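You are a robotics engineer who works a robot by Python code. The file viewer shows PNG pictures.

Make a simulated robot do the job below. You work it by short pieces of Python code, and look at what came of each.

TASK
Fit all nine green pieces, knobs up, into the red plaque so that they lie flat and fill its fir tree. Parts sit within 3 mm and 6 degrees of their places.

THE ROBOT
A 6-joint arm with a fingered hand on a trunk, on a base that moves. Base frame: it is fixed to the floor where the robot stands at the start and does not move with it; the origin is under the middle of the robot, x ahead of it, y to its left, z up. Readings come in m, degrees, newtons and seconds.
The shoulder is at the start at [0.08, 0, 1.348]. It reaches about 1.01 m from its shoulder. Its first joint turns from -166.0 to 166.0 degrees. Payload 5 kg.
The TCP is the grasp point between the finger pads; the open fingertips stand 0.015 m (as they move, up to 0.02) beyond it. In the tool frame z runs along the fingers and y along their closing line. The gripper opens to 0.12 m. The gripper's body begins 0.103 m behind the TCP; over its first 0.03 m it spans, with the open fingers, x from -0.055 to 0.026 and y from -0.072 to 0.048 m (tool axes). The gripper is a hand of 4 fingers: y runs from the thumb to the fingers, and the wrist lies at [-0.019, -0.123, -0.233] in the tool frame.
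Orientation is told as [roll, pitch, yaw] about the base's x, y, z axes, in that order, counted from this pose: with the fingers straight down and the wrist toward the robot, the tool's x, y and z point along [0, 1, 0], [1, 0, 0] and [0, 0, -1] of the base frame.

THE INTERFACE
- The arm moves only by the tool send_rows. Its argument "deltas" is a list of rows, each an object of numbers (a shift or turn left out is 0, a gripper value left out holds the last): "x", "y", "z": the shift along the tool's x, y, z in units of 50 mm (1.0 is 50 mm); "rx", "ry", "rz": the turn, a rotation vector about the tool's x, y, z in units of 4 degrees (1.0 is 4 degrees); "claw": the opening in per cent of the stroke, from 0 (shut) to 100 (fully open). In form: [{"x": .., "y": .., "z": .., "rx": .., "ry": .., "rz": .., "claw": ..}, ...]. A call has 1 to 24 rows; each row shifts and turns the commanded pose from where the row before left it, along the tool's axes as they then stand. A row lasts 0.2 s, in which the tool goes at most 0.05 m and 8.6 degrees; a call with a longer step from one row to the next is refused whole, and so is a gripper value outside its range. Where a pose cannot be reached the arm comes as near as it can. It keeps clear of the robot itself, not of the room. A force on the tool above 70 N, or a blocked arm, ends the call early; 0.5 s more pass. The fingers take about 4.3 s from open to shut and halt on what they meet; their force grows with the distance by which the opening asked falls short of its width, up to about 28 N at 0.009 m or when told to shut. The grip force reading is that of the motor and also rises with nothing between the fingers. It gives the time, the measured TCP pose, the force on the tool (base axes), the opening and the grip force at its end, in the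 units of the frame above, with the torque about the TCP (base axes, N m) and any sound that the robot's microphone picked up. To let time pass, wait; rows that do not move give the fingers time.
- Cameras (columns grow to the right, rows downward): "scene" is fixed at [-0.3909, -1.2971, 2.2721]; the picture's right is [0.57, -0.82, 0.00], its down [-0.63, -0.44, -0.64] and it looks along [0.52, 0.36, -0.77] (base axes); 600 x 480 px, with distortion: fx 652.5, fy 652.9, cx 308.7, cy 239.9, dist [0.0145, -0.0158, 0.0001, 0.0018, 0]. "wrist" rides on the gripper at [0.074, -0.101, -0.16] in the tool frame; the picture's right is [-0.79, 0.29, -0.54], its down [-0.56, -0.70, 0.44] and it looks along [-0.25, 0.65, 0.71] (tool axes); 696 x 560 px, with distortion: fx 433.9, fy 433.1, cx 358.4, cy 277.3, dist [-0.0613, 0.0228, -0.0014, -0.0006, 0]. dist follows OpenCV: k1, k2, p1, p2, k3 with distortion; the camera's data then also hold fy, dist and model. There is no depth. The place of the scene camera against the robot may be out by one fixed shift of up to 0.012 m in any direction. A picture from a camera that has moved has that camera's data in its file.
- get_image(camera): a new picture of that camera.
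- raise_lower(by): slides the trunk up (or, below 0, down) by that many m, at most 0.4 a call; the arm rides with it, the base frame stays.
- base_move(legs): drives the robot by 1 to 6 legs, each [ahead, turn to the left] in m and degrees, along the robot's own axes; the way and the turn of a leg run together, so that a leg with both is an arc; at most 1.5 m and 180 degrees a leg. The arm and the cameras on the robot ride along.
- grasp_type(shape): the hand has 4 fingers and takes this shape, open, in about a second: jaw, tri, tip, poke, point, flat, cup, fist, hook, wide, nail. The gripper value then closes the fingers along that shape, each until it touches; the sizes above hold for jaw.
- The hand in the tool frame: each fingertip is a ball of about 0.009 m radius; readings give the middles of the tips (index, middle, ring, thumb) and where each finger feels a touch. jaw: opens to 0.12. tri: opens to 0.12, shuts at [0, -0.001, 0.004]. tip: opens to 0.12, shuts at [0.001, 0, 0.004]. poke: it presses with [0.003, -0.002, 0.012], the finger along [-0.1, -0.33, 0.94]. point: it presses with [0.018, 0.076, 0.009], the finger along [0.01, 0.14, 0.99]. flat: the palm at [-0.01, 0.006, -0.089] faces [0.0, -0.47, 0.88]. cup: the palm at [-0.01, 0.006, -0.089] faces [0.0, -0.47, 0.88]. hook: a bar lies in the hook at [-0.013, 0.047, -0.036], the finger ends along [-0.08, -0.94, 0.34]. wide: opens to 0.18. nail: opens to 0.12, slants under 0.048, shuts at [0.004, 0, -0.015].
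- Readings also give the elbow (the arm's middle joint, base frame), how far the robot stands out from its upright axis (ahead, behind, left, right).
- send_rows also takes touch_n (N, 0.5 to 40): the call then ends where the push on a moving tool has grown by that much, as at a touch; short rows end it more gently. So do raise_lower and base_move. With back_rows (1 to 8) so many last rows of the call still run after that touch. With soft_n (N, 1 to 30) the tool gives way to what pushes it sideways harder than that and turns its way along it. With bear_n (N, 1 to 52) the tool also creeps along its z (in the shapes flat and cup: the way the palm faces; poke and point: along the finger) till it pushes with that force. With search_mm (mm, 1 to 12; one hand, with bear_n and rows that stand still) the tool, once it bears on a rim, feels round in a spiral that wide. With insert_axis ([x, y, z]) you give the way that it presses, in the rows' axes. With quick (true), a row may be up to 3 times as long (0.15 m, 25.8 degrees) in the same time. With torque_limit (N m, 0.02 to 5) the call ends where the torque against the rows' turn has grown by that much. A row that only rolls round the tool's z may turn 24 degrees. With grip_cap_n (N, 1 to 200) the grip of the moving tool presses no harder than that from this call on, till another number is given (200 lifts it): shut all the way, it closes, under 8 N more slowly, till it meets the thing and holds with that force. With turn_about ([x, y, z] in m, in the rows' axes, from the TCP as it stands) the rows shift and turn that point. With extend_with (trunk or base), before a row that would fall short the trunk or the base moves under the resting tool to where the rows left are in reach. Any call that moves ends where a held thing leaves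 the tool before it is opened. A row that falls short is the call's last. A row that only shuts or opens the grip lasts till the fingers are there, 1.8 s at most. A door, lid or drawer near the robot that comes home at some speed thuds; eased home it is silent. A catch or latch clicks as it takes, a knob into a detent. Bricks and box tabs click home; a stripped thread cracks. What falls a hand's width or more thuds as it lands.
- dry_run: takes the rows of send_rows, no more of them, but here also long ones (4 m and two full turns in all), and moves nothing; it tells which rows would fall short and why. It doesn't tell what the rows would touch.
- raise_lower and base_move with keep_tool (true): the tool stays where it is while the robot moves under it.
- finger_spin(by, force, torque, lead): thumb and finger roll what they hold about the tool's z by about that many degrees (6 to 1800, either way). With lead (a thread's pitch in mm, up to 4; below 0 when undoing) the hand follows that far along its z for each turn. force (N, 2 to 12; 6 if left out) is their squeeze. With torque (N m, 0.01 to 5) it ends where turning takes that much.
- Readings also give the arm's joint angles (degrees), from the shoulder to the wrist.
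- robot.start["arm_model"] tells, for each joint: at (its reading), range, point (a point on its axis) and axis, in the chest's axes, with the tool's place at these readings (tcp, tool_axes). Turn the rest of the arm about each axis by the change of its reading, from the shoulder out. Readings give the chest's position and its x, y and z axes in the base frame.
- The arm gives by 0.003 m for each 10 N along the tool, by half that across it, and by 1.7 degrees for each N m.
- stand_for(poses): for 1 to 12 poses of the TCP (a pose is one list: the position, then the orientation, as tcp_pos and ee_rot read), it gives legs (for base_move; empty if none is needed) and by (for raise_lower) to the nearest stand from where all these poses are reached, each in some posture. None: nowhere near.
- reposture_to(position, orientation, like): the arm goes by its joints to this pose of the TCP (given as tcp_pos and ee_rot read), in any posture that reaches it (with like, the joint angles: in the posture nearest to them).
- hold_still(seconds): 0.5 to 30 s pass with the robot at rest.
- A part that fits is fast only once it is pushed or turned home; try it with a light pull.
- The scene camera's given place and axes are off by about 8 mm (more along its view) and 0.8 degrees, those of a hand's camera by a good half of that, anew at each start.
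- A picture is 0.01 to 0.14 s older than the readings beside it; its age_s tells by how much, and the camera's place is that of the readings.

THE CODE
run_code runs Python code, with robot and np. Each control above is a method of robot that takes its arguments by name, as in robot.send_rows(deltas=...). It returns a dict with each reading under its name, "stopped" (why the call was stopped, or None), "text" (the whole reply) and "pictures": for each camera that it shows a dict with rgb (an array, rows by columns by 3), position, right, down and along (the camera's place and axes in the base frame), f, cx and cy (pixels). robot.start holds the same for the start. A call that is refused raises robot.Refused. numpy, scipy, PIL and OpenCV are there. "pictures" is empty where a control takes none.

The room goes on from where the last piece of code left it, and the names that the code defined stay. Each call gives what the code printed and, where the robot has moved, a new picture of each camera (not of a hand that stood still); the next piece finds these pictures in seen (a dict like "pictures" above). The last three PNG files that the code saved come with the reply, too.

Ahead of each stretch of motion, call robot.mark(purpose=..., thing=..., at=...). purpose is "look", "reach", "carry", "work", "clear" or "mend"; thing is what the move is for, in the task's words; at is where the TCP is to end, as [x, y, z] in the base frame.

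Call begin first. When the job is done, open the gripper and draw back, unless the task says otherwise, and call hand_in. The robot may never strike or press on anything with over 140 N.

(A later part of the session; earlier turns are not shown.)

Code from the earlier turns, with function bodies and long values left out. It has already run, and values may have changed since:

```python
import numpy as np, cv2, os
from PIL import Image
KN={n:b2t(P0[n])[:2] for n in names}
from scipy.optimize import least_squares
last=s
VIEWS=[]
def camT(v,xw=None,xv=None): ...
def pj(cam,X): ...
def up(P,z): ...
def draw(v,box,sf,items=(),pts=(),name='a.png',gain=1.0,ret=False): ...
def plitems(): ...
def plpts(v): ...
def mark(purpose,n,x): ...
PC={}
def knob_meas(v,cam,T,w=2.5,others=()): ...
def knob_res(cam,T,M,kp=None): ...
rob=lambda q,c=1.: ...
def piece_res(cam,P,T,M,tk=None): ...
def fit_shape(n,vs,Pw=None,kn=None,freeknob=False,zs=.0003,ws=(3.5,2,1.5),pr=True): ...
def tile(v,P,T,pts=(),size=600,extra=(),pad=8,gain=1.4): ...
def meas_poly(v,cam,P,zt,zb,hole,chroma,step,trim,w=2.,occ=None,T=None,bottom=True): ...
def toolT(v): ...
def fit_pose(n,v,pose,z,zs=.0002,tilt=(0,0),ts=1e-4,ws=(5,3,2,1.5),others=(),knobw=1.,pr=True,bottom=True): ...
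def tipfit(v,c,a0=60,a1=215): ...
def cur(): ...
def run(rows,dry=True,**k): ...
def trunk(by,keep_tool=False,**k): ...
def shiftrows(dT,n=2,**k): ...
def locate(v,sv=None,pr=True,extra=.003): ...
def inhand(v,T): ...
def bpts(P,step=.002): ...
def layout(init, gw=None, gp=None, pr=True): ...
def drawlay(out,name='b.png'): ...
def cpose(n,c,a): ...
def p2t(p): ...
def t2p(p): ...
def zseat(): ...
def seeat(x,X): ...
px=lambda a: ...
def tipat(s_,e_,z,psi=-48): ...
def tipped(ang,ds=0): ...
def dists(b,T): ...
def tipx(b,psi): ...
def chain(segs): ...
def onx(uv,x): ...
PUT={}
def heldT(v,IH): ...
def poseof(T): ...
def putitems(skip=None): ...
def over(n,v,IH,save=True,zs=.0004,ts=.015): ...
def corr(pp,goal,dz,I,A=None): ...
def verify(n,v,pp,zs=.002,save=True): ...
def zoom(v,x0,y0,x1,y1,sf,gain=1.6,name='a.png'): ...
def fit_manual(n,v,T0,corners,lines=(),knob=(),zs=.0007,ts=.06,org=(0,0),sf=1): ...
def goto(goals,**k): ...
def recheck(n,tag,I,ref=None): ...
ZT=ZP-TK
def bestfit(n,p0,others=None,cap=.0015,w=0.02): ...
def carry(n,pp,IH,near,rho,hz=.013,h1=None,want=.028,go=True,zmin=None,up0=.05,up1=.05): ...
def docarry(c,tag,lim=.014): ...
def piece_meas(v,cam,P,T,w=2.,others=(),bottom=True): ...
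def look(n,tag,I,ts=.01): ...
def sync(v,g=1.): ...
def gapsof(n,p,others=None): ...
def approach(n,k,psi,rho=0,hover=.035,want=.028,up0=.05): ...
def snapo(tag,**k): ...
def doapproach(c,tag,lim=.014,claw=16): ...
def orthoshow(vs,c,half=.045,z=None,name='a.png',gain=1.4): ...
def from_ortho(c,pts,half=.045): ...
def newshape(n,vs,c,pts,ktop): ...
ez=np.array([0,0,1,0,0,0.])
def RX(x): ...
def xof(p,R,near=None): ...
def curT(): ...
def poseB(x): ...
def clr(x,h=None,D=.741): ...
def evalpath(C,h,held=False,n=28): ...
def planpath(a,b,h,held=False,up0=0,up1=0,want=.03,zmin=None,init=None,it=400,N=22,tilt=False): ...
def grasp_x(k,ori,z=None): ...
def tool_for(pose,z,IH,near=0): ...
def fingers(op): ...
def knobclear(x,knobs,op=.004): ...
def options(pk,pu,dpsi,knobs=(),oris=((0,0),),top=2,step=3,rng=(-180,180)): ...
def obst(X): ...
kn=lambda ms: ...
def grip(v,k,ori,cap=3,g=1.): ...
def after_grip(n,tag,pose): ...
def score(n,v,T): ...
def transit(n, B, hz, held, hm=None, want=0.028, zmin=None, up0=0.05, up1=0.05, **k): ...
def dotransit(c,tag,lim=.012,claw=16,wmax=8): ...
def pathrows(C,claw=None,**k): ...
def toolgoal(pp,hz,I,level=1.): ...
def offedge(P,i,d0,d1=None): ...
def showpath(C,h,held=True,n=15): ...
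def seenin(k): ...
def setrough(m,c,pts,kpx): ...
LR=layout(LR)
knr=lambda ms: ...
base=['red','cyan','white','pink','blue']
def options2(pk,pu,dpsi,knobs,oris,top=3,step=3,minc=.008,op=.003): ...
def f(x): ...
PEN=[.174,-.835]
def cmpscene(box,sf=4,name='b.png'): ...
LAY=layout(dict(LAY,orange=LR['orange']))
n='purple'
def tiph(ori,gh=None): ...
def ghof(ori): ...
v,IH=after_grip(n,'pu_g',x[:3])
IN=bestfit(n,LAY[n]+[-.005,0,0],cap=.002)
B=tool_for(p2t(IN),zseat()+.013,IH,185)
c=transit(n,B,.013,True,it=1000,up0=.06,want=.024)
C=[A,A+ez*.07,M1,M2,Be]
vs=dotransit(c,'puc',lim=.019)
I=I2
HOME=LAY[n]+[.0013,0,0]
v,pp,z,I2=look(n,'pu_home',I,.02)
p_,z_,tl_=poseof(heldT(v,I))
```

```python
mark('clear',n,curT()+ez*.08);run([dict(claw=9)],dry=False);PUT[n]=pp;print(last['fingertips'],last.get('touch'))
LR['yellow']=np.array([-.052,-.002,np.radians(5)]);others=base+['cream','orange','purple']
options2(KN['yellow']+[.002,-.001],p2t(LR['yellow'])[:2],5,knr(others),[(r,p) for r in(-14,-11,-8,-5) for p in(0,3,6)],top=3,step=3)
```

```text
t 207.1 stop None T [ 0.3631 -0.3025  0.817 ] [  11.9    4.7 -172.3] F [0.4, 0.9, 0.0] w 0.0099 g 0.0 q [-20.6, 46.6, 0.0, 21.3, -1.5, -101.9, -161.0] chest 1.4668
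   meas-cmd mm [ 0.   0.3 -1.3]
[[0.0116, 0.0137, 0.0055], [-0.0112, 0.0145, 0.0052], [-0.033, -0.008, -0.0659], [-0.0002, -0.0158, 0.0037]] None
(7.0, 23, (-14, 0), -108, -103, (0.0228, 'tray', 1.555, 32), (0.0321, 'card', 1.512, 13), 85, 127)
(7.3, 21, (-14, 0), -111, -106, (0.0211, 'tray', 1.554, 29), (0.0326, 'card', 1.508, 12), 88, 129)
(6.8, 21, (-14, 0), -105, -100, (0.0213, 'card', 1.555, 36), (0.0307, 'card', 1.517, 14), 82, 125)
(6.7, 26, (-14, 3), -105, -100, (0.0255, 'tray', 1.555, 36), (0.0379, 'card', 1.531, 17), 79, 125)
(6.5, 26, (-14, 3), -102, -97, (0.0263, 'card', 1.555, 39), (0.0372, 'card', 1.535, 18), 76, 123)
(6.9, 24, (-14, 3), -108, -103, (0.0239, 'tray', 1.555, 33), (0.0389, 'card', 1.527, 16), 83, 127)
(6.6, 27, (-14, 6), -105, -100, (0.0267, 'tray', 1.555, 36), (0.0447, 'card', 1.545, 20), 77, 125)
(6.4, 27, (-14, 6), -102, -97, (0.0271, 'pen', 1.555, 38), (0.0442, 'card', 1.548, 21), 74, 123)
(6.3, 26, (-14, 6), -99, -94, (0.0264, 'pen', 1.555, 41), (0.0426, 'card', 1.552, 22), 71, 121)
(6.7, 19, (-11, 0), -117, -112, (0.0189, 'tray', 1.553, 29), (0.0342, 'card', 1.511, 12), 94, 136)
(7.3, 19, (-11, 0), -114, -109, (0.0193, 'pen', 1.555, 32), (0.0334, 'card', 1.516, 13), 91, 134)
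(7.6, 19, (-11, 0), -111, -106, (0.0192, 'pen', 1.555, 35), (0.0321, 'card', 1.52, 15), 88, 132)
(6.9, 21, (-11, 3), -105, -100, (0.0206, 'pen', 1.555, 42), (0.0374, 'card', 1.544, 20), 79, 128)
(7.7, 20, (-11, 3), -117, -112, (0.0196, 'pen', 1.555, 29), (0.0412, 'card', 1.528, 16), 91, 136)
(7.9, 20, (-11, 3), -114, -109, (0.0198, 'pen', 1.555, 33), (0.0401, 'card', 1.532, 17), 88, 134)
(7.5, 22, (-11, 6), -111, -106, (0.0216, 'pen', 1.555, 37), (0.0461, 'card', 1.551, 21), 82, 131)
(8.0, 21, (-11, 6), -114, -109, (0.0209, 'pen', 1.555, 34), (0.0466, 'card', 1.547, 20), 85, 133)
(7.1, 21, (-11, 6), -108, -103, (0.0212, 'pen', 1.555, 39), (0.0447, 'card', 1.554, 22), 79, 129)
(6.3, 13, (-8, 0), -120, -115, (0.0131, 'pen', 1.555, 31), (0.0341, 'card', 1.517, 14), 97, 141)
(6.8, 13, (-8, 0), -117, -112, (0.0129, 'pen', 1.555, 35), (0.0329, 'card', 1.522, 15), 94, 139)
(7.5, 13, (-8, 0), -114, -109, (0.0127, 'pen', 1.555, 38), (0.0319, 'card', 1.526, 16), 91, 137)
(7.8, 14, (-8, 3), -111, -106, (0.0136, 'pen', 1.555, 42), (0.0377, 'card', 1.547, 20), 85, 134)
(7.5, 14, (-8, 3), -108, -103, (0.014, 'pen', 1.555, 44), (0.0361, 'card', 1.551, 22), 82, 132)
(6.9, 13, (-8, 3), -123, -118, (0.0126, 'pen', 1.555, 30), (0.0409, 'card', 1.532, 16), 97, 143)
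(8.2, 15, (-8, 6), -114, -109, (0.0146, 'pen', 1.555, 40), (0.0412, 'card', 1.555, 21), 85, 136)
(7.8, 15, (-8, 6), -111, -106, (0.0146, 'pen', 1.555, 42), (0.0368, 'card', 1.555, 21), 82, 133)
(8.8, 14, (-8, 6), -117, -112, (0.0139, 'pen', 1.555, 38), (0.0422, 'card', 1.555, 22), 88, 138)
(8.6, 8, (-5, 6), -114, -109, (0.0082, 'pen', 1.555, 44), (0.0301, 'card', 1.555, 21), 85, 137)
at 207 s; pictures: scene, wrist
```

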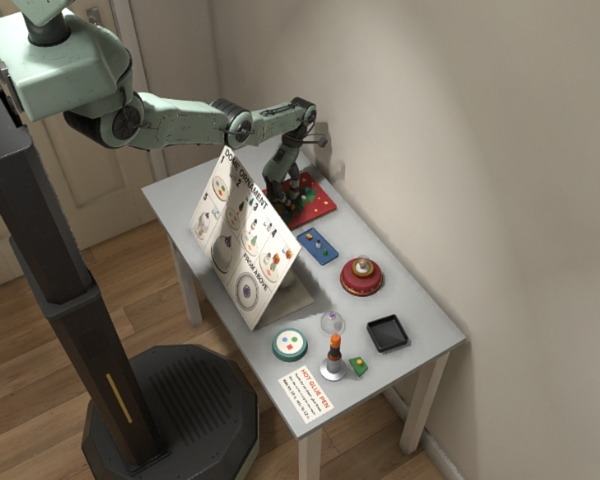

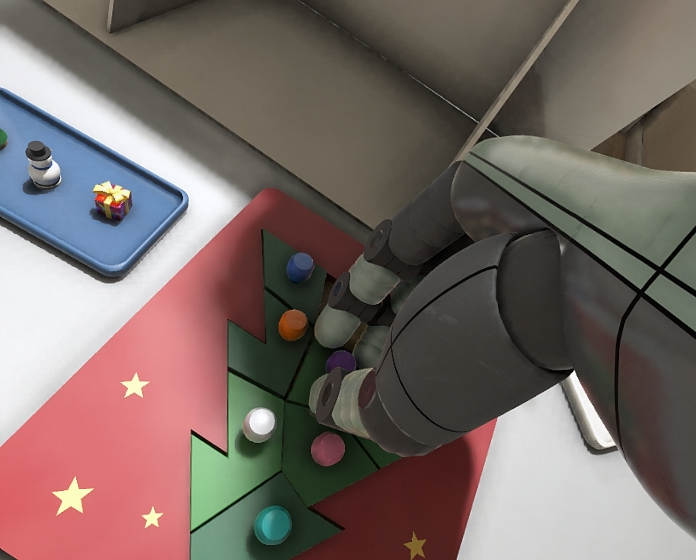

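```python
n='yellow';k=KN[n]+[.003,-.001];ori=(-106,-12.5,3);G=grasp_x(k,ori);print(tiph(ori),curT())
A=curT()
if A[3]<0: G[3]-=360
Bh=G+ez*.05+np.r_[.008,0,0,0,0,0]
c=transit(n,Bh,.05,False,hm=1.553,it=1200);showpath(c['C'],c['hm'],n=21)
```

```text
[np.float64(10.3), np.float64(15.8), np.float64(15.8)] [  0.363   -0.3029   0.8183 186.5772  11.7427   4.9717]
[   0.2454   -0.8645    0.8578 -106.      -12.5       3.    ] h 1.4668 -> 1.553 -> 1.553 (0.018, 'tray', 1.553, 35) (0.0371, 'pen', 1.553, 35)
path: clear 27 mm (at 0.59), joint margin 6, Dmax 0.7476, zmax 0.937, q7 jump 6
[[   0.363   -0.303    0.905  186.577   11.743    4.972]
 [   0.337   -0.381    0.892  144.609    7.704    4.643]
 [   0.328   -0.446    0.905  109.114    3.693    4.317]
 [   0.323   -0.513    0.923   72.856   -0.219    3.999]
 [   0.314   -0.59     0.936   32.417   -3.914    3.698]
 [   0.298   -0.676    0.934  -11.807   -7.227    3.429]
 [   0.277   -0.763    0.916  -55.605   -9.943    3.208]
 [   0.256   -0.834    0.887  -90.951  -11.804    3.057]
 [   0.245   -0.864    0.858 -106.     -12.5      3.   ]] 40
[  0.363  -0.303   0.905 186.577  11.743   4.972] [ -20.   46.    0.   23.   -1. -103. -161.] 30 wall 11 142 card
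[  0.35   -0.337   0.895 168.391  10.127   4.84 ] [ -14.   40.    0.   34.    6. -106. -150.] 28 wall 9 127 card
[  0.34   -0.367   0.892 152.186   8.511   4.709] [  -7.   34.    0.   44.   13. -108. -140.] 37 wall 7 118 card
[  0.334  -0.395   0.893 137.278   6.898   4.578] [  -1.   29.    0.   53.   19. -109. -131.] 53 wall 6 114 card
[  0.331  -0.421   0.898 123.083   5.291   4.447] [   5.   25.    0.   61.   24. -108. -121.] 58 card 7 113 card
[  0.328  -0.446   0.905 109.114   3.693   4.317] [  10.   21.    0.   68.   28. -107. -112.] 55 card 8 113 card
[ 0.326 -0.472  0.912 94.979  2.111  4.188] [  15.   17.    0.   76.   31. -104. -103.] 50 card 11 115 card
[ 0.324 -0.499  0.92  80.388  0.551  4.061] [  20.   13.    0.   83.   33. -100.  -94.] 33 card 15 117 card
[ 0.322 -0.528  0.927 65.145 -0.98   3.937] [ 25.   9.   0.  89.  33. -95. -84.] 27 card 20 109 music
[ 0.319 -0.558  0.932 49.155 -2.472  3.816] [ 28.   6.   0.  95.  31. -89. -74.] 29 card 26 88 music
[ 0.314 -0.59   0.936 32.417 -3.914  3.698] [ 31.   2.   0.  99.  27. -82. -62.] 31 card 33 72 music
[ 0.309 -0.624  0.937 15.031 -5.296  3.586] [ 32.  -0.   0. 102.  21. -75. -48.] 29 card 40 62 music
[ 0.302 -0.659  0.935 -2.807 -6.604  3.48 ] [ 33.  -2.   0. 104.  11. -69. -31.] 27 card 43 63 music
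[  0.294  -0.694   0.931 -20.803  -7.825   3.38 ] [ 32.  -2.   0. 103.  -1. -67. -12.] 30 card 44 75 music
[  0.286  -0.729   0.925 -38.565  -8.944   3.289] [ 32.   0.   0.  99. -13. -67.   8.] 39 card 48 69 dome
[  0.277  -0.763   0.916 -55.605  -9.943   3.208] [ 32.   4.   0.  94. -23. -71.  25.] 51 card 44 61 dome
[  0.268  -0.795   0.905 -71.336 -10.806   3.138] [ 33.   8.   0.  86. -30. -75.  40.] 47 card 40 60 dome
[  0.259  -0.822   0.893 -85.071 -11.514   3.08 ] [ 34.  13.   0.  77. -34. -79.  52.] 41 card 36 69 dome
[  0.252  -0.844   0.881 -96.03  -12.047   3.037] [ 36.  18.   0.  68. -36. -81.  62.] 41 card 34 60 pen
[   0.247   -0.859    0.869 -103.332  -12.383    3.01 ] [ 37.  22.   0.  60. -36. -81.  69.] 39 pen 34 58 pen
[   0.245   -0.864    0.858 -106.     -12.5      3.   ] [ 38.  24.   0.  55. -37. -80.  73.] 37 pen 35 57 tray
at 207 s; pictures: none, as the robot has not moved
```

```python
vs=dotransit(c,'ye',lim=.02);VL=list(VIEWS.values()) if isinstance(VIEWS,dict) else VIEWS;VD={v['tag']:v for v in VL}
v0=VD['ye_0'];a=draw(v0,(60,160,460,560),2.5,plitems()[:1]+[(up(Pm,0)@Tm[0].T+Tm[1],(255,255,0)) for Pm,Tm in putitems()],plpts(v0),gain=1.4,ret=True);Image.fromarray(a).save('b.png')
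orthoshow(vs,k)
```

```text
t 208.7 stop None T [ 0.3624 -0.3021  0.9024] [  11.9    4.7 -172.2] F [0.6, -0.1, -0.5] w 0.0093 g 0.0 q [-20.5, 46.2, 0.0, 22.1, -1.6, -102.3, -161.1] chest 1.5514
   meas-cmd mm [-0.6  0.7 -2.1]
ye_0 xv [ 0.01 -0.05 -0.03] [-0.2  -0.19  0.7 ] sd [0.18 0.19 0.13] n 108 3 med 0.14 vis-cmd [ 0.1 -0.1 -1.3]
t 213.9 stop None T [ 0.3086 -0.6245  0.9366] [-5.4  3.5 14.9] F [0.2, 1.1, -0.1] w 0.0164 g 0.0 q [32.3, -0.3, 0.0, 102.3, 20.6, -75.1, -48.2] chest 1.5514
   meas-cmd mm [-0.3 -0.7 -0.1]
t 217.8 stop None T [ 0.2452 -0.8641  0.8573] [ -12.5    3.  -106.3] F [0.0, 0.2, 0.0] w 0.0164 g 0.0 q [37.6, 23.9, 0.0, 55.6, -36.5, -80.1, 72.5] chest 1.5514
   meas-cmd mm [-0.2  0.4 -0.5]
ye_1 xv [0. 0. 0.] [0. 0. 0.] sd [0.6 0.6 0.6] n 0 0 med 0.00 vis-cmd [-0.1  0.5  0.7]
[[0.0112, 0.0178, 0.0052], [-0.0123, 0.0186, 0.0049], [-0.033, -0.008, -0.0659], [-0.0003, -0.0195, 0.0041]] None
at 218 s; pictures: scene, wrist, b.png, a.png
```

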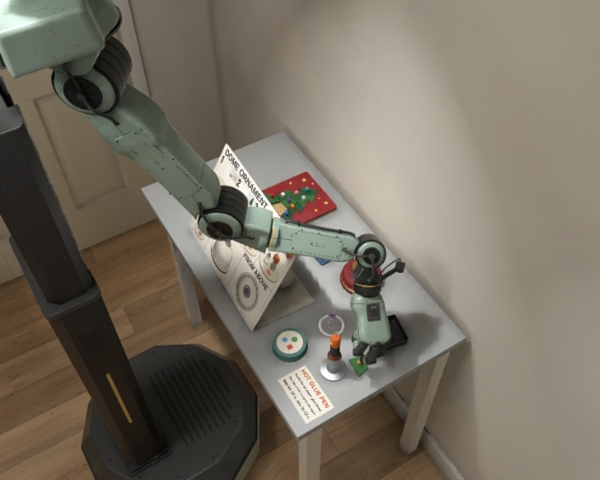

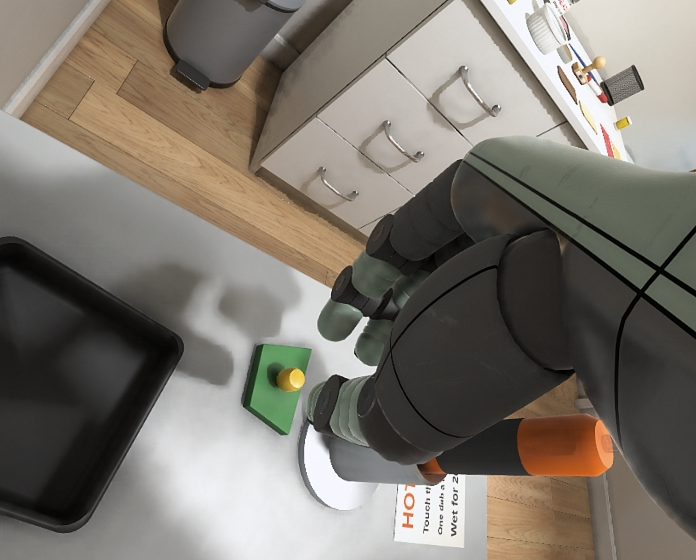

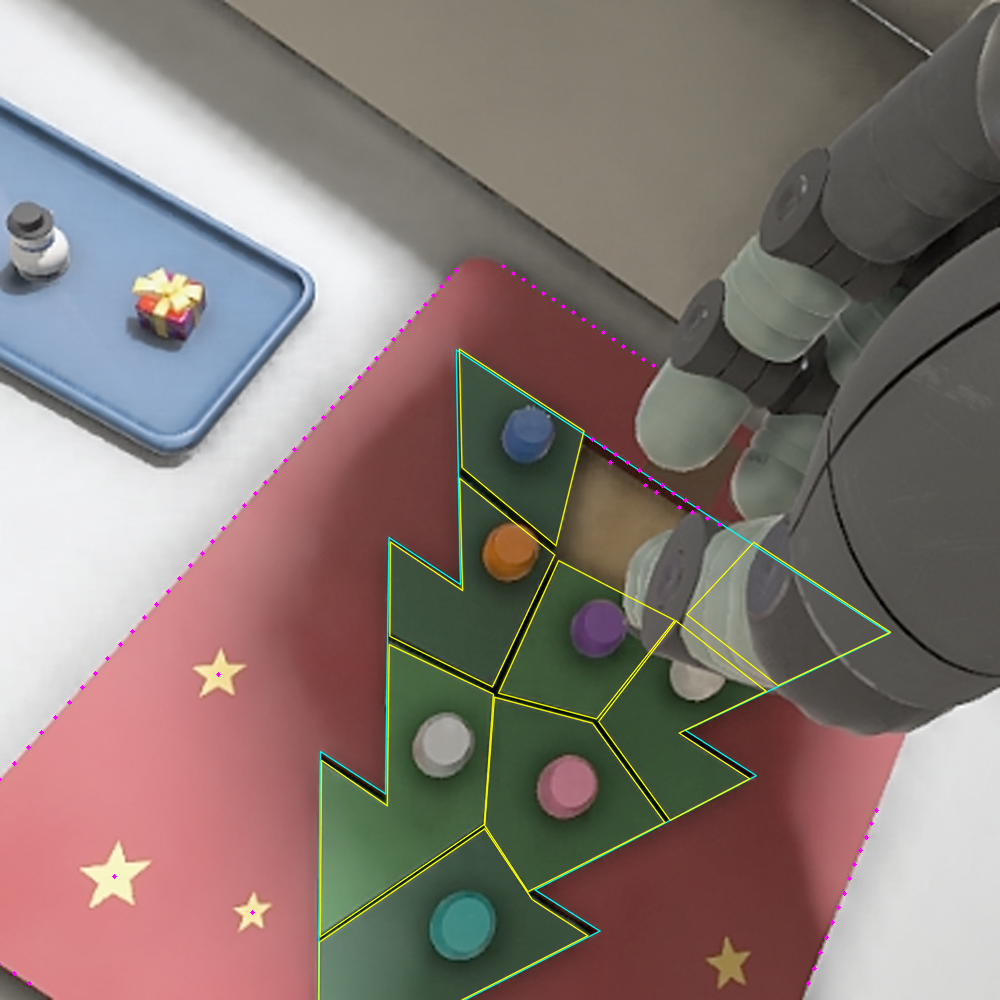

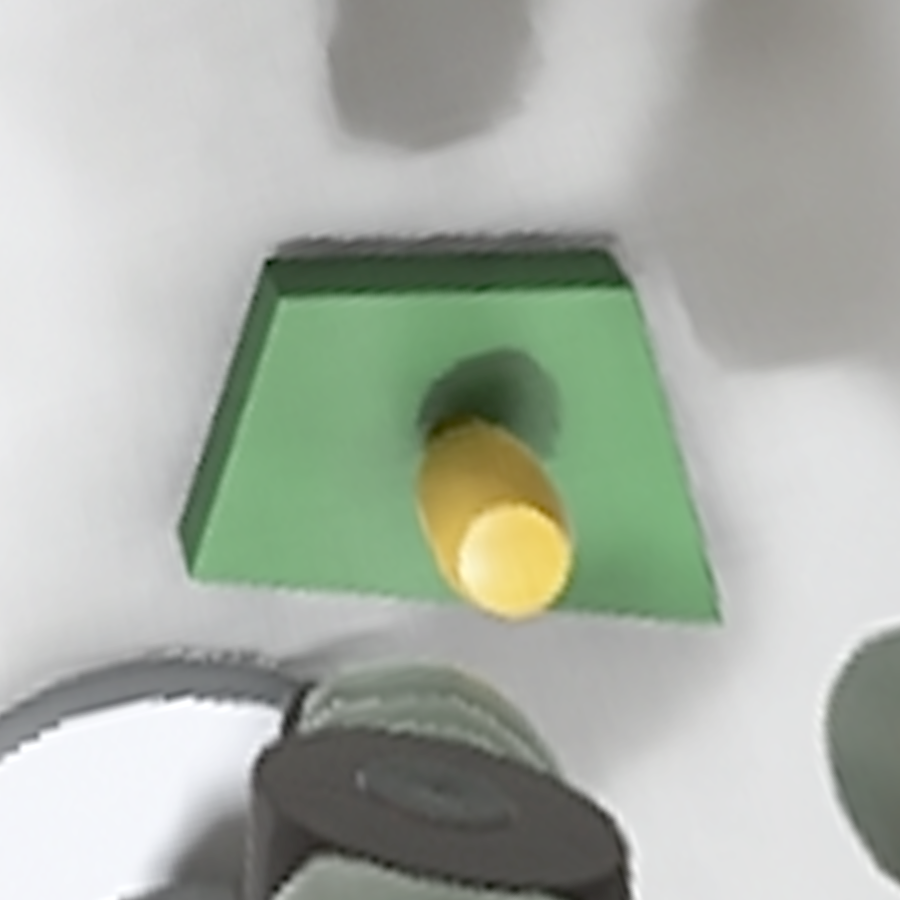

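```python
ky=k.copy();im=newshape(n,vs,ky,[(279,297),(190,579),(723,625),(635,288)],(514,560));PC[n].pop('sd',None);PC[n].pop('rough',None);Image.fromarray(im).save('c.png')
LAY=layout(dict(LAY,yellow=LR['yellow']));print(LAY['yellow'])
v=vs[-1];cam=camT(v);print(pj(cam,[[*PEN,ZT+.004],[*PEN,ZT+.163]]))
k=PC[n]['pose'][:2]
for o in((-106,-12.5,3),(-104,-11,3),(-104,-10,2),(-106,-10,3),(-106,-11,2)): print(o,clr(grasp_x(k,o),h=1.5514),clr(grasp_x(p2t(LAY[n]),(o[0]+5,*o[1:]),zseat())),tiph(o))
IN=bestfit(n,LAY[n],cap=.003)
```

```text
yellow knob [ 0.2354 -0.8676] z 0.7897 tk 0.0075  area 1390 <109> 29.8 <77> 54.0 <71> 34.9 <103> 35.7 off [[0.0, 0.0]]
gap wall 0.90 piece 0.97
cyan2-white3 0.9 0.9; cyan1-pink1 0.8 1.0; cyan0-T8 1.1 1.0; cyan3-T10 0.9 1.0; cyan4-T9 0.9 1.0; white4-pink0 0.9 1.0; white5-orange1 0.9 1.2; white0-T1 0.9 0.9; white1-T0 0.9 0.6; white2-T10 0.9 0.9; red2-cream4 0.9 1.1; red1-yellow0 0.9 1.0; red0-T4 1.0 0.9; red3-T5 0.8 0.9; pink3-cream0 0.7 1.0; pink4-purple3 1.0 1.0; pink2-T7 1.0 0.9; blue0-orange3 1.3 0.9; blue1-yellow2 1.0 0.9; blue2-T4 0.9 0.9; blue3-T3 0.8 0.9; cream5-purple0 0.9 1.1; cream1-T7 0.9 0.9; cream2-T6 0.8 0.6; cream3-T5 0.9 0.9; purple2-orange2 0.9 1.2; purple1-yellow3 1.1 1.0; orange0-T1 0.9 1.0; orange4-T3 0.8 0.9; orange5-T2 1.0 0.8; yellow1-T4 0.9 0.9
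[-0.052  -0.0014  0.0807]
[[345.567  461.0362]
 [621.5826 460.5455]]
(-106, -12.5, 3) (0.0246, 'tray', 1.551, 39) (0.0381, 'card', 1.536, 18) [np.float64(10.3), np.float64(15.8), np.float64(15.8)]
(-104, -11, 3) (0.0214, 'pen', 1.551, 43) (0.0368, 'card', 1.545, 21) [np.float64(10.3), np.float64(15.2), np.float64(15.5)]
(-104, -10, 2) (0.0182, 'card', 1.551, 45) (0.0337, 'card', 1.545, 20) [np.float64(10.3), np.float64(14.8), np.float64(15.0)]
(-106, -10, 3) (0.0197, 'pen', 1.551, 43) (0.0369, 'card', 1.546, 21) [np.float64(10.3), np.float64(14.8), np.float64(15.3)]
(-106, -11, 2) (0.0213, 'pen', 1.551, 42) (0.0358, 'card', 1.538, 19) [np.float64(10.3), np.float64(15.2), np.float64(15.1)]
yellow best gap 1.48 shift [0.57 0.49] turn 0.1 {'T5': 1.48, 'red': 1.48, 'blue': 1.55, 'cream': 1.73, 'orange': 1.48, 'purple': 1.59}
at 218 s; pictures: c.png, b.png
```

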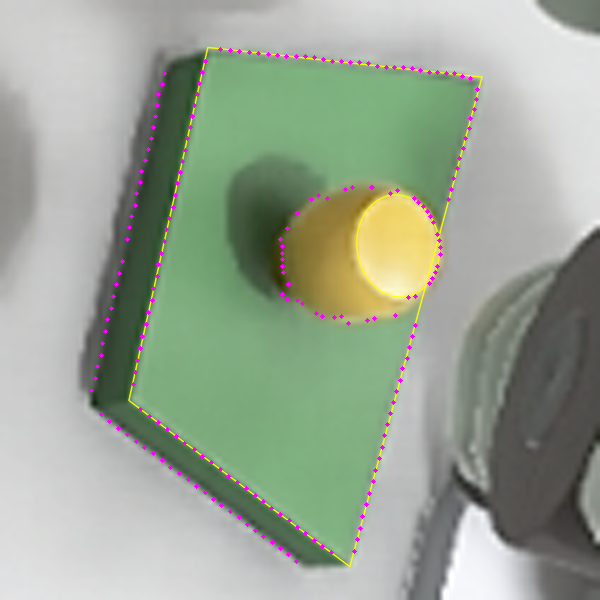

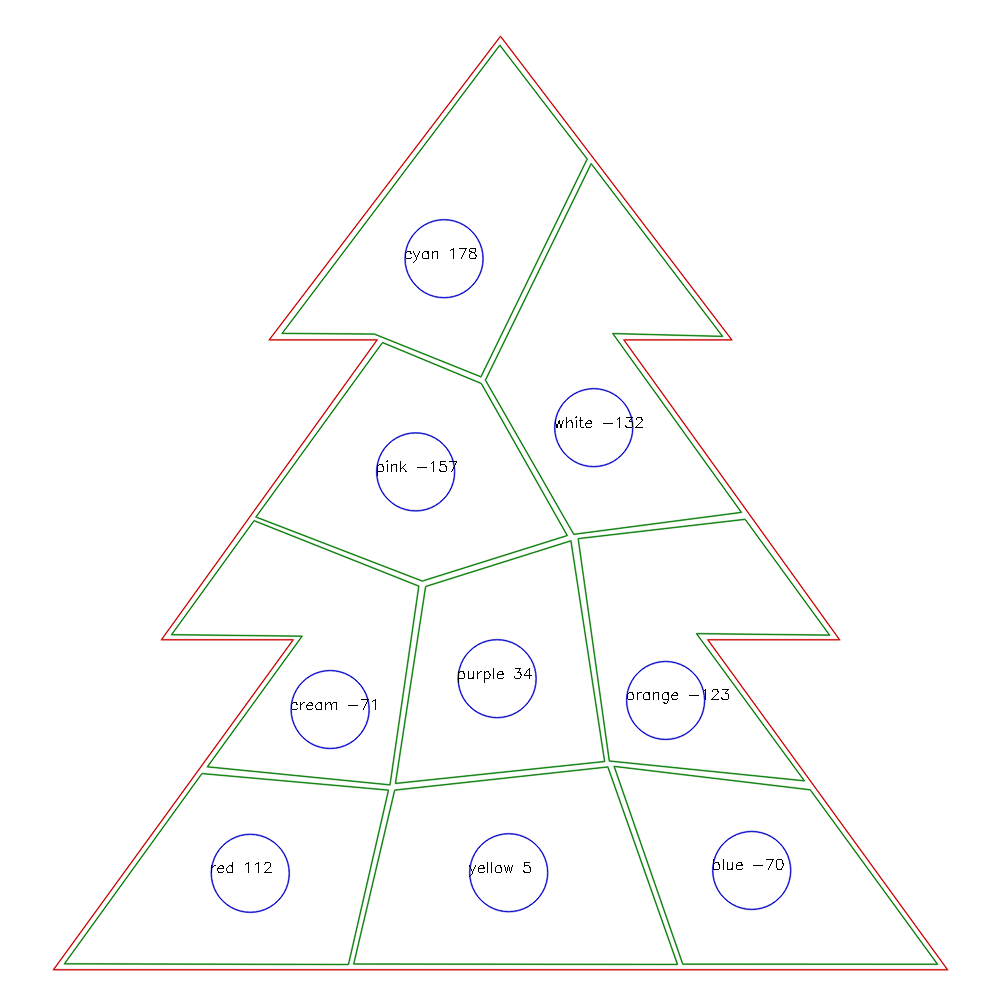

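```python
c1=camT(VD['or_1']);o=least_squares(lambda x:np.r_[pj(c1,x)[0]-[150,168],pj(cam,x)[0]-[605,446]],[*PEN,.945]);print(o.x,o.x[2]-ZT,o.fun)
zoom(v,280,380,680,540,3)
PEN0=list(PEN);PEN=[float(a) for a in o.x[:2]]
ori=(-106,-12,3);print(clr(grasp_x(k,ori),h=1.5514))
```

```text
[ 0.1745 -0.84    0.9396] 0.1574223202417564 [ 0.3503 -0.6596 -0.8694  1.1715]
(0.021, 'pen', 1.551, 40)
at 218 s; pictures: a.png
```

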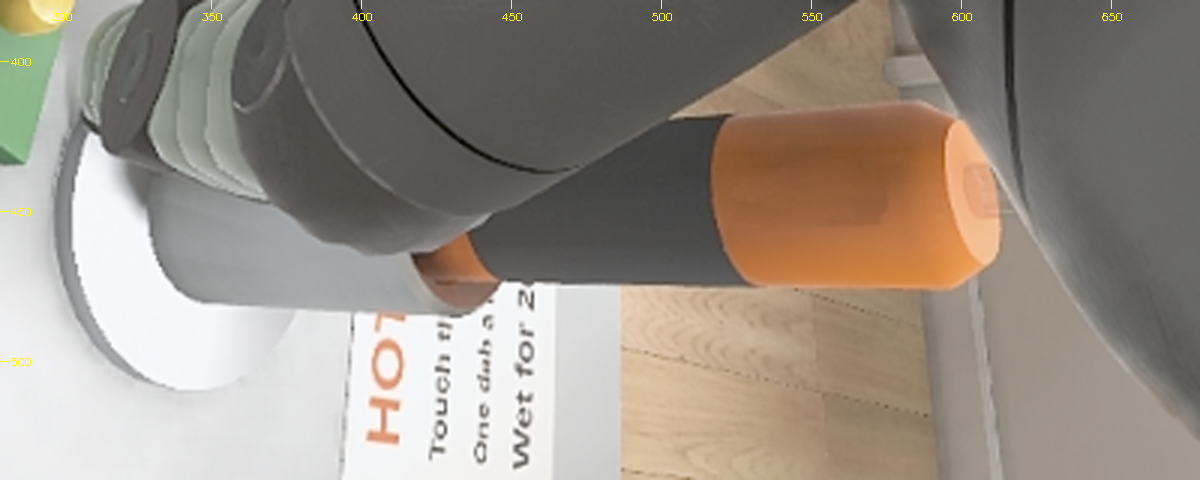

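```python
PEN=[.1745,-.8385];grip(vs[-1],k,ori,g=.8);v,IH=after_grip(n,'ye_g',PC[n]['pose'])
```

```text
clear 0.021785159111896876 D 0.7256694985628859 jm 34.70688268016871 move [-0.0079 -0.0012 -0.0507 -0.2977  0.596  -0.0508]
t 220.8 stop None T [ 0.2377 -0.8649  0.8073] [ -12.1    2.7 -106.7] F [0.0, 0.5, 0.3] w 0.0026 g 2.6 q [38.2, 27.0, 0.0, 41.2, -38.4, -70.6, 79.7] chest 1.5514
   meas-cmd mm [ 0.4  0.4 -0.4]
[[0.0124, 0.0098, 0.006], [-0.0103, 0.0125, 0.0055], [-0.0337, -0.0079, -0.0711], [0.0, -0.0116, 0.0044]] [[0.0061, 0.0063, 0.006], [-0.0061, 0.0069, 0.0045], None, [-0.0013, -0.0032, 0.0033]]
ye_g xv [0. 0. 0.] [0. 0. 0.] sd [0.6 0.6 0.6] n 0 0 med 0.00 vis-cmd [-1.2  0.9 -0.1]
yellow uv [ 0.2332 -0.8675] yaw -0.81 z 0.7896 tilt [ 0.4 -0.8] sd [0.24 0.13 0.35 0.36 0.43 0.46] [(0, 0, 15, -0.03), (0, 1, 24, -0.01), (1, 0, 1, -0.06), (2, 0, 3, -0.47), (3, 0, 28, -0.1), (3, 1, 29, 0.15)]
in hand [0.0018 0.0047 0.0178]
at 221 s; pictures: scene, wrist, a.png
```

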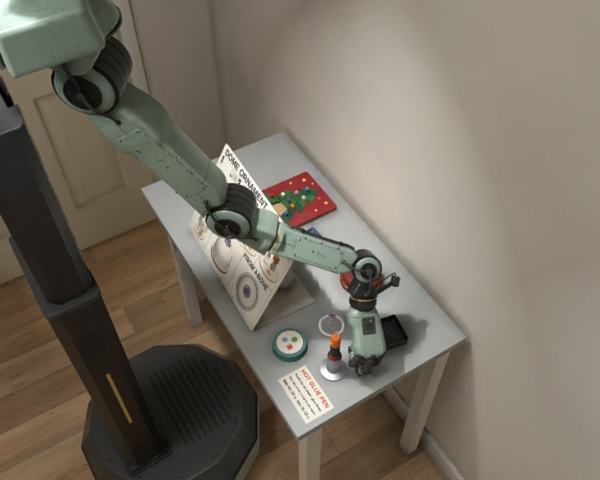

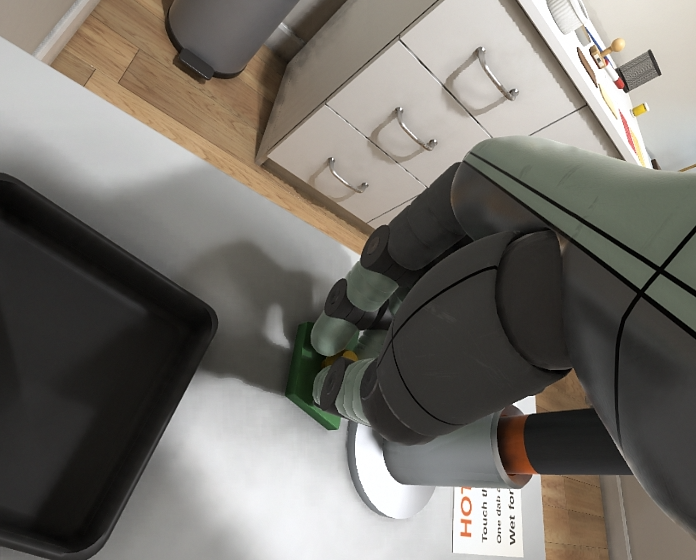

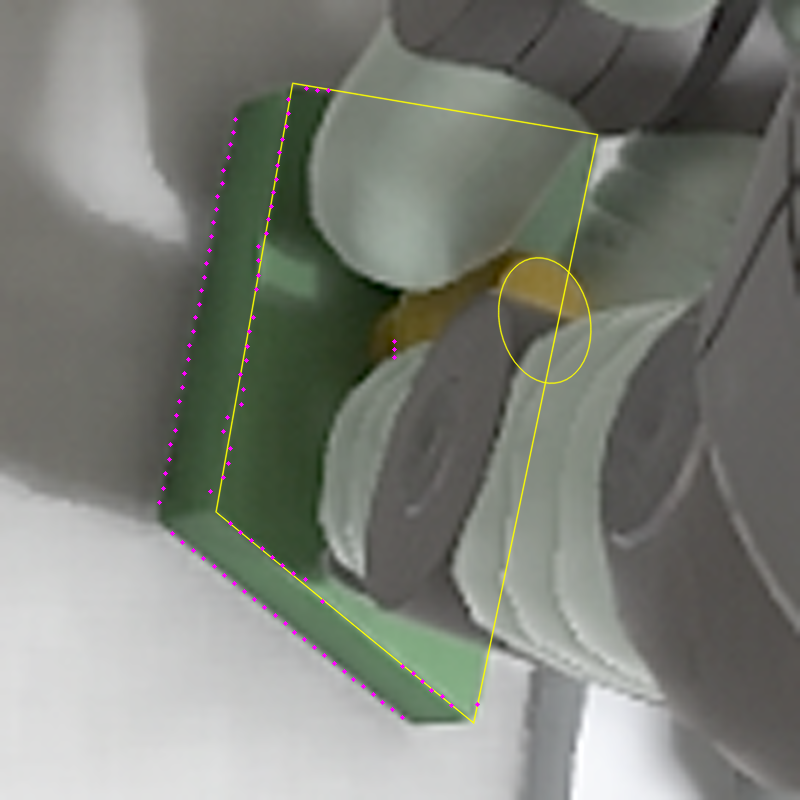

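```python
sync(v,.6);B=tool_for(p2t(IN),zseat()+.013,IH,-100)
c=transit(n,B,.013,True,it=1000,up0=.08,up1=.08,want=.026);showpath(c['C'],c['hm'],n=19)
```

```text
[   0.331    -0.3022    0.8301 -100.4265  -12.7716    2.2588] h 1.5514 -> 1.5514 -> 1.5289362505492936 (0.0352, 'card', 1.529, 17) (0.0345, 'card', 1.529, 13)
path: clear 19 mm (at 0.00), joint margin 6, Dmax 0.7323, zmax 0.912, q7 jump 2
[[   0.237   -0.865    0.808 -106.055  -12.078    2.919]
 [   0.247   -0.857    0.863 -106.107  -12.11     2.889]
 [   0.267   -0.818    0.903 -105.276  -12.19     2.812]
 [   0.285   -0.741    0.912 -103.239  -12.3      2.707]
 [   0.298   -0.634    0.898 -100.707  -12.425    2.589]
 [   0.308   -0.514    0.879  -98.788  -12.549    2.471]
 [   0.317   -0.405    0.871  -98.355  -12.659    2.366]
 [   0.326   -0.329    0.872  -99.405  -12.74     2.289]
 [   0.331   -0.302    0.853 -100.427  -12.772    2.259]] 22
[   0.237   -0.865    0.808 -106.055  -12.078    2.919] [ 38.  27.   0.  42. -38. -71.  79.] 21 pen 40 49 pen
[   0.239   -0.864    0.832 -106.105  -12.085    2.913] [ 38.  24.   0.  50. -37. -76.  76.] 23 pen 39 50 pen
[   0.246   -0.859    0.857 -106.125  -12.103    2.895] [ 37.  23.   0.  57. -36. -81.  73.] 30 pen 34 55 pen
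[   0.254   -0.848    0.88  -105.972  -12.132    2.868] [ 36.  22.   0.  62. -36. -85.  72.] 36 pen 30 61 pen
[   0.263   -0.83     0.897 -105.574  -12.169    2.832] [ 34.  21.   0.  67. -36. -89.  71.] 31 pen 26 74 pen
[   0.272   -0.804    0.908 -104.914  -12.213    2.791] [ 31.  20.   0.  71. -36. -92.  71.] 33 pen 23 68 dome
[   0.28    -0.771    0.912 -104.022  -12.261    2.745] [ 27.  18.   0.  74. -36. -95.  73.] 47 pen 20 59 dome
[   0.287   -0.73     0.911 -102.963  -12.314    2.695] [ 22.  16.   0.  76. -36. -98.  75.] 51 card 17 56 dome
[   0.293   -0.684    0.906 -101.824  -12.369    2.642] [  17.   15.    0.   77.  -36. -100.   79.] 46 card 15 61 dome
[   0.298   -0.634    0.898 -100.707  -12.425    2.589] [  10.   14.    0.   77.  -35. -102.   84.] 40 card 13 55 music
[  0.303  -0.581   0.889 -99.714 -12.481   2.536] [   4.   14.    0.   76.  -34. -104.   89.] 35 card 11 61 music
[  0.307  -0.527   0.881 -98.939 -12.536   2.484] [  -3.   15.    0.   74.  -32. -106.   95.] 31 card 9 88 card
[  0.311  -0.476   0.875 -98.455 -12.588   2.434] [  -9.   16.    0.   70.  -30. -108.  101.] 30 card 7 88 card
[  0.315  -0.427   0.871 -98.304 -12.637   2.387] [ -14.   19.    0.   66.  -28. -109.  107.] 32 card 6 89 card
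[  0.319  -0.385   0.871 -98.485 -12.68    2.346] [ -18.   22.    0.   61.  -26. -109.  112.] 37 card 6 91 card
[  0.323  -0.35    0.872 -98.945 -12.717   2.311] [ -22.   25.    0.   56.  -24. -109.  116.] 44 card 6 94 card
[  0.327  -0.324   0.872 -99.565 -12.746   2.283] [ -24.   28.    0.   51.  -22. -108.  120.] 51 card 7 97 card
[   0.33    -0.308    0.867 -100.153  -12.765    2.265] [ -25.   31.    0.   45.  -21. -106.  123.] 55 wall 9 98 card
[   0.331   -0.302    0.853 -100.427  -12.772    2.259] [ -26.   34.    0.   38.  -20. -102.  125.] 53 wall 13 94 card
at 221 s; pictures: none, as the robot has not moved
```

```python
vs=dotransit(c,'yec',lim=.018);pp,z,I=over(n,vs[-1],IH,ts=.04)
```

```text
t 225.7 stop None T [ 0.334  -0.3036  0.8493] [ -12.5    2.  -101. ] F [0.3, -0.5, -1.1] w 0.003 g 2.6 q [-25.4, 34.7, 0.0, 35.1, -20.5, -100.7, 125.4] chest 1.5514
   meas-cmd mm [ 3.1 -1.5 -3.3]
t 226.7 stop None T [ 0.3347 -0.304   0.828 ] [ -12.5    2.  -101. ] F [-0.4, -0.2, 0.9] w 0.003 g 3.3 q [-25.4, 34.7, 0.0, 35.1, -20.6, -100.6, 125.4] chest 1.5291
   meas-cmd mm [ 3.8 -1.8 -2.1]
[[0.0124, 0.0098, 0.006], [-0.0103, 0.0125, 0.0055], [-0.0333, -0.0064, -0.0721], [0.0, -0.0116, 0.0044]] [[0.0057, 0.0046, 0.0057], [-0.0061, 0.007, 0.0045], None, [-0.0005, -0.003, 0.0043]]
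yec_2 xv [ 0.01 -0.    0.08] [-0.63  1.   -0.9 ] sd [0.05 0.08 0.08] n 97 4 med 0.13 vis-cmd [ 2.4 -1.6 -1.7]
yellow uv [ 0.3307 -0.3069] yaw 4.05 z 0.8105 tilt [1.1 1.4] sd [0.25 0.16 0.43 0.37 0.59 0.56] [(0, 0, 16, -0.07), (0, 1, 24, 0.01), (1, 0, 2, 0.37), (2, 0, 3, -0.87), (3, 0, 29, -0.05), (3, 1, 26, 0.14)]
in plaque [-48.9091  -2.1348] yaw 3.78 height 11.4 gaps {'T5': 3.6, 'red': 1.79, 'blue': -0.47, 'cream': 1.37, 'orange': -0.75, 'purple': -0.95} | slip [ 0.07 -0.41 -0.09] [ 1.2 -1.7  0.7]
at 227 s; pictures: scene, wrist, a.png
```

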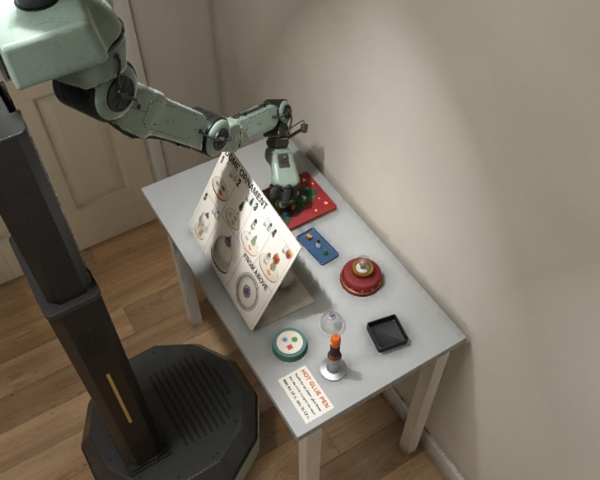

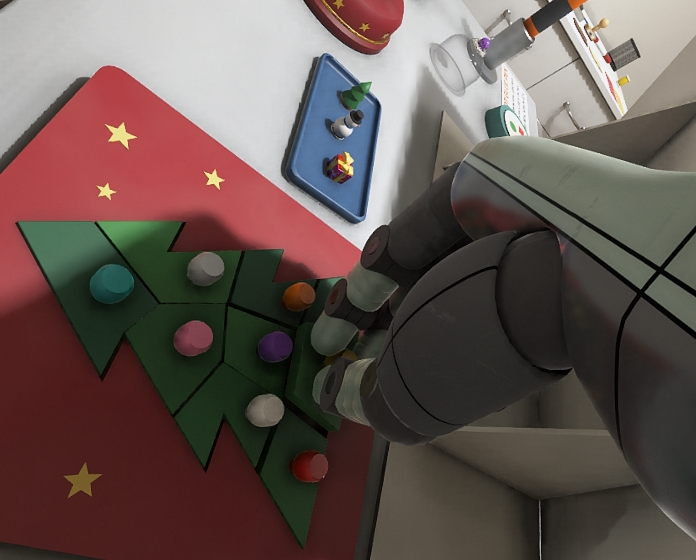

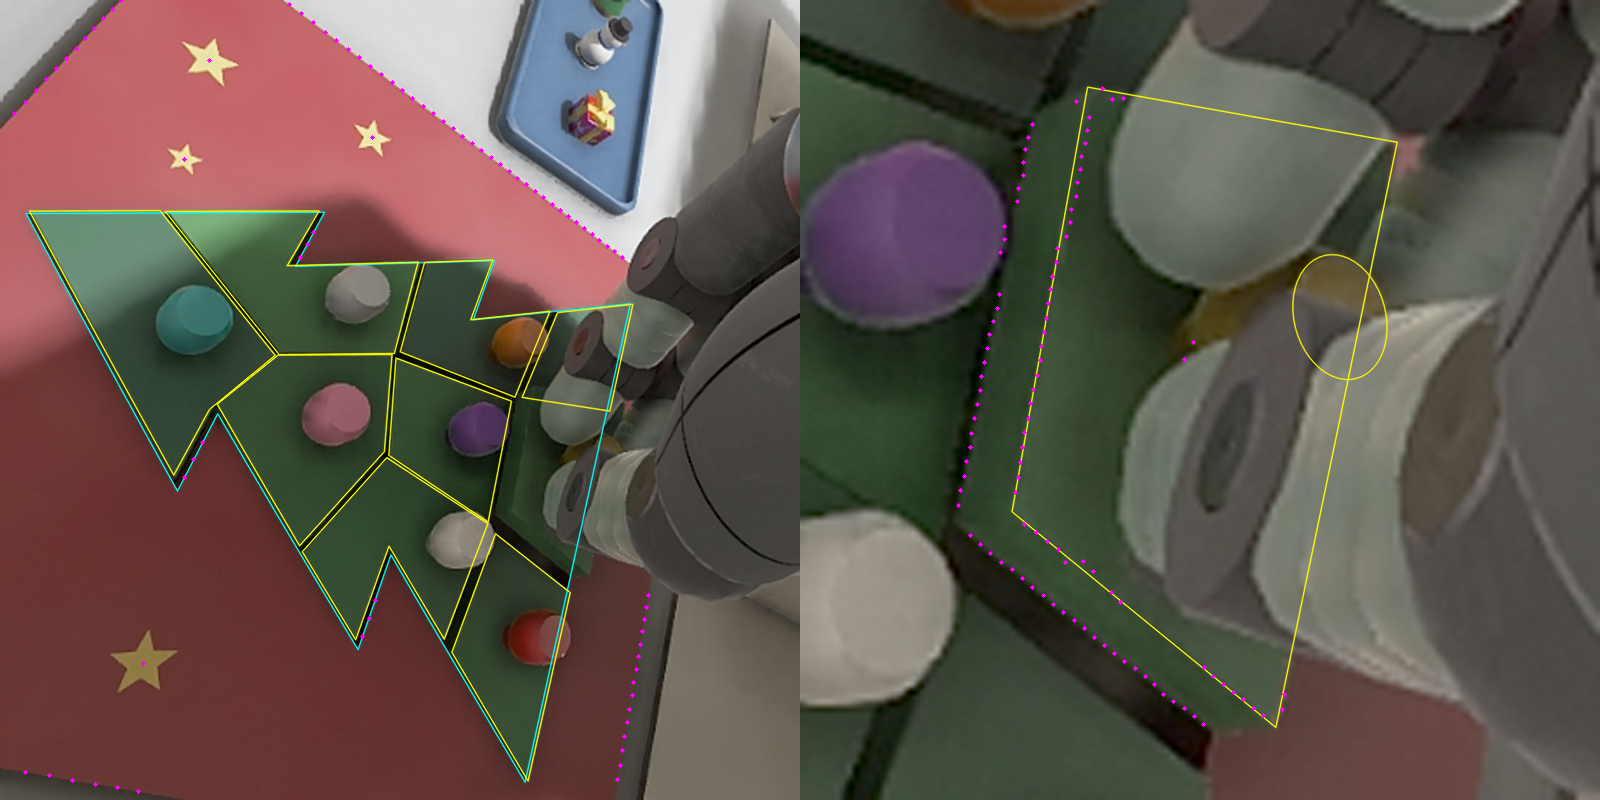

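```python
sync(vs[-1],.85)
goto([(toolgoal(IN,.0095,I,.6),.003)],touch_n=3)
v,pp,z,I=look(n,'ye_a',I,.02)
```

```text
t 227.5 stop None T [ 0.3321 -0.3021  0.8258] [ -11.8    1.8 -100.1] F [-0.2, -0.7, -0.2] w 0.003 g 3.2 q [-26.0, 33.9, 0.0, 36.2, -21.3, -100.5, 125.5] chest 1.5291
   meas-cmd mm [ 1.7  0.2 -0.7]
[[0.0061, 0.005, 0.0062], [-0.0061, 0.0073, 0.0038], None, [-0.0011, -0.003, 0.0045]]
ye_a xv [0.01 0.01 0.05] [-0.85  0.54  1.17] sd [0.05 0.07 0.08] n 99 4 med 0.12 vis-cmd [ 1.5 -0.2 -0.4]
yellow uv [ 0.3295 -0.3059] yaw 4.69 z 0.8083 tilt [0.5 1. ] sd [0.15 0.11 0.38 0.2  0.51 0.52] [(0, 0, 17, -0.07), (0, 1, 24, 0.01), (1, 0, 2, 0.42), (2, 0, 3, -1.17), (3, 0, 29, -0.07), (3, 1, 26, 0.15)]
in plaque [-50.0503  -1.0992] yaw 4.43 height 9.2 gaps {'T5': 2.77, 'red': 1.27, 'blue': 0.97, 'cream': 0.55, 'orange': 0.72, 'purple': 0.27} | slip [-0.1  -0.   -0.01] [-0.2 -0.3  0.3]
at 228 s; pictures: scene, wrist, a.png
```

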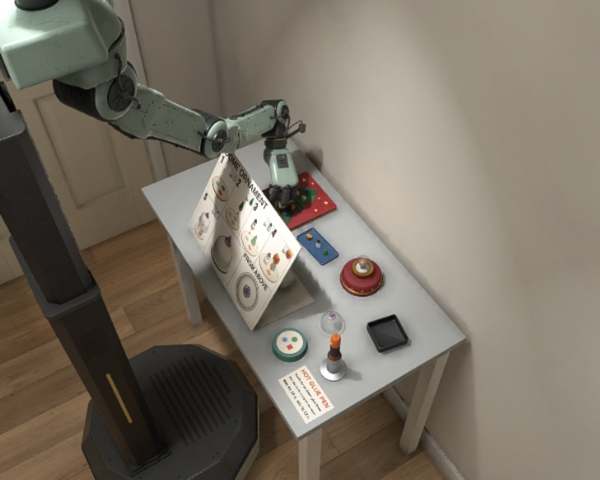

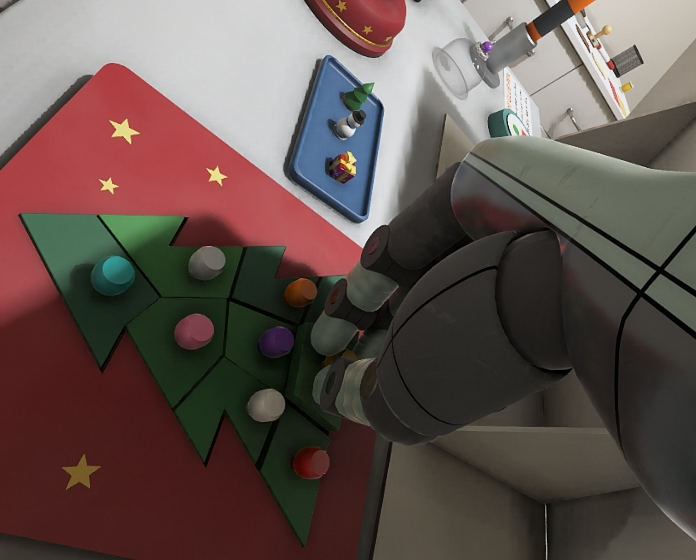

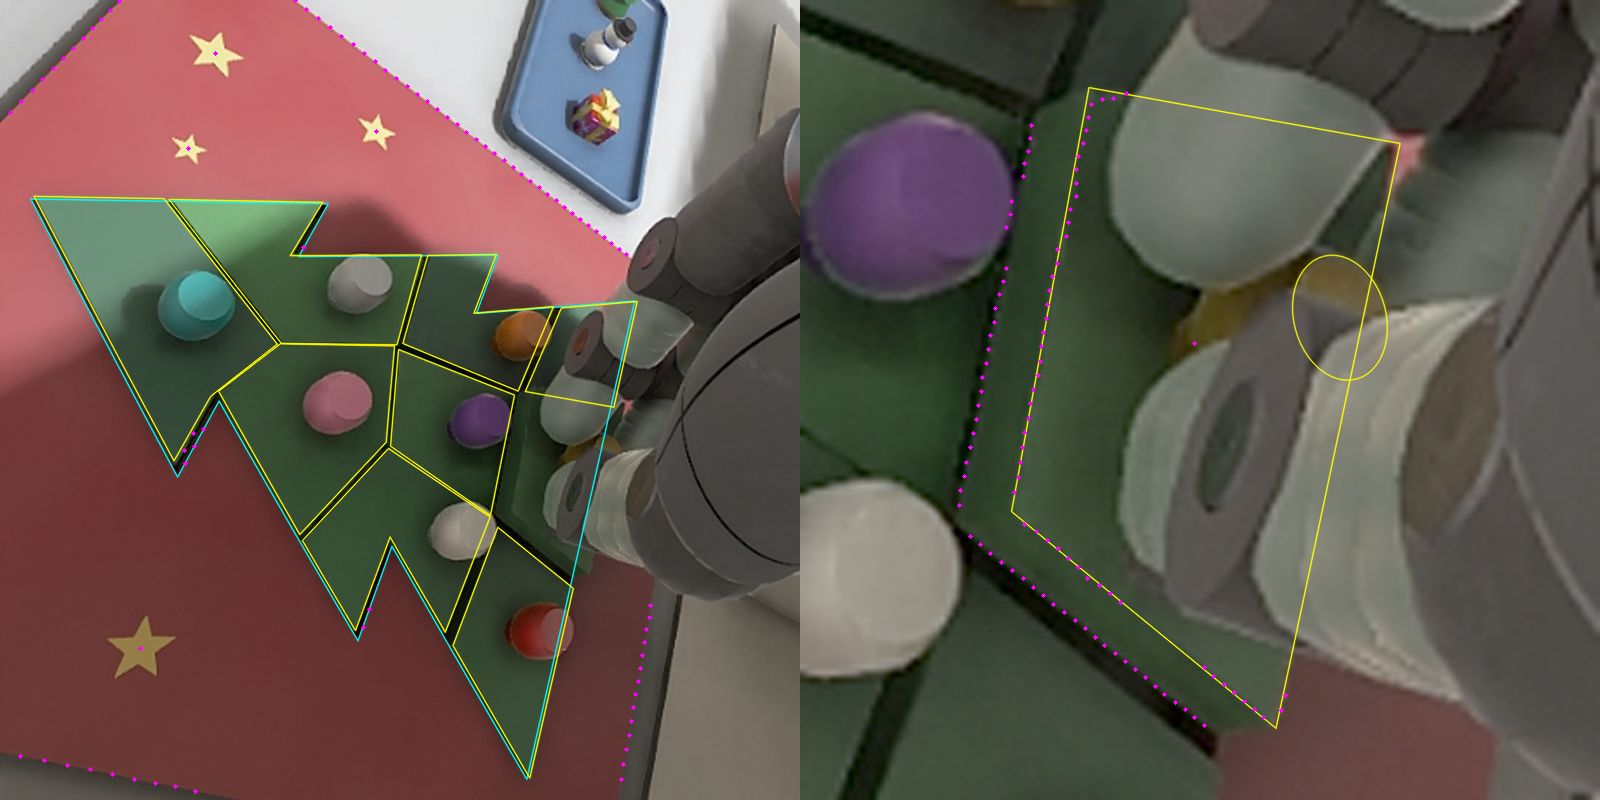

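```python
sync(v,.95);TG=IN+[-.0002,0,0]
goto([(toolgoal(TG,.008,I,.6),.003),(toolgoal(TG,.0005,I,.6),.003)],touch_n=3)
v,pp,z,I2=look(n,'ye_b',I,.02);p_,z_,tl_=poseof(heldT(v,I));print(t2p(p_),(z_-zseat())*1000,gapsof(n,t2p(p_)))
```

```text
t 229.6 stop None T [ 0.3299 -0.3034  0.8176] [-11.1   1.3 -99.9] F [0.7, 0.2, 0.2] w 0.0027 g 2.9 q [-26.5, 34.0, 0.0, 34.4, -21.7, -98.6, 126.7] chest 1.5292
   meas-cmd mm [-0.3 -1.2  0.1]
[[0.0051, 0.0047, 0.0063], [-0.0057, 0.0072, 0.0041], None, [-0.0007, -0.0028, 0.0045]]
ye_b xv [ 0.   -0.   -0.01] [-0.27  0.73  0.73] sd [0.05 0.06 0.08] n 95 4 med 0.14 vis-cmd [-0.3 -0.1  0.2]
yellow uv [ 0.3274 -0.3058] yaw 6.95 z 0.7999 tilt [0.3 0.4] sd [0.17 0.13 0.43 0.19 0.58 0.62] [(0, 0, 15, 0.01), (0, 1, 1, -0.78), (1, 0, 1, -0.1), (2, 0, 3, -0.05), (3, 0, 25, 0.05), (3, 1, 5, -0.62)]
in plaque [-52.1257  -1.0215] yaw 6.68 height 0.7 gaps {'T5': -0.06, 'red': 1.49, 'blue': 0.83, 'cream': 3.0, 'orange': 1.95, 'purple': 1.64} | slip [-0.25  0.    0.06] [-0.1 -0.3 -2. ]
[-0.0519 -0.0011  0.0822] 0.6977269755109594 {'T5': 1.08, 'red': 1.75, 'blue': 1.51, 'cream': 2.16, 'orange': 1.62, 'purple': 2.02}
at 230 s; pictures: scene, wrist, a.png
```

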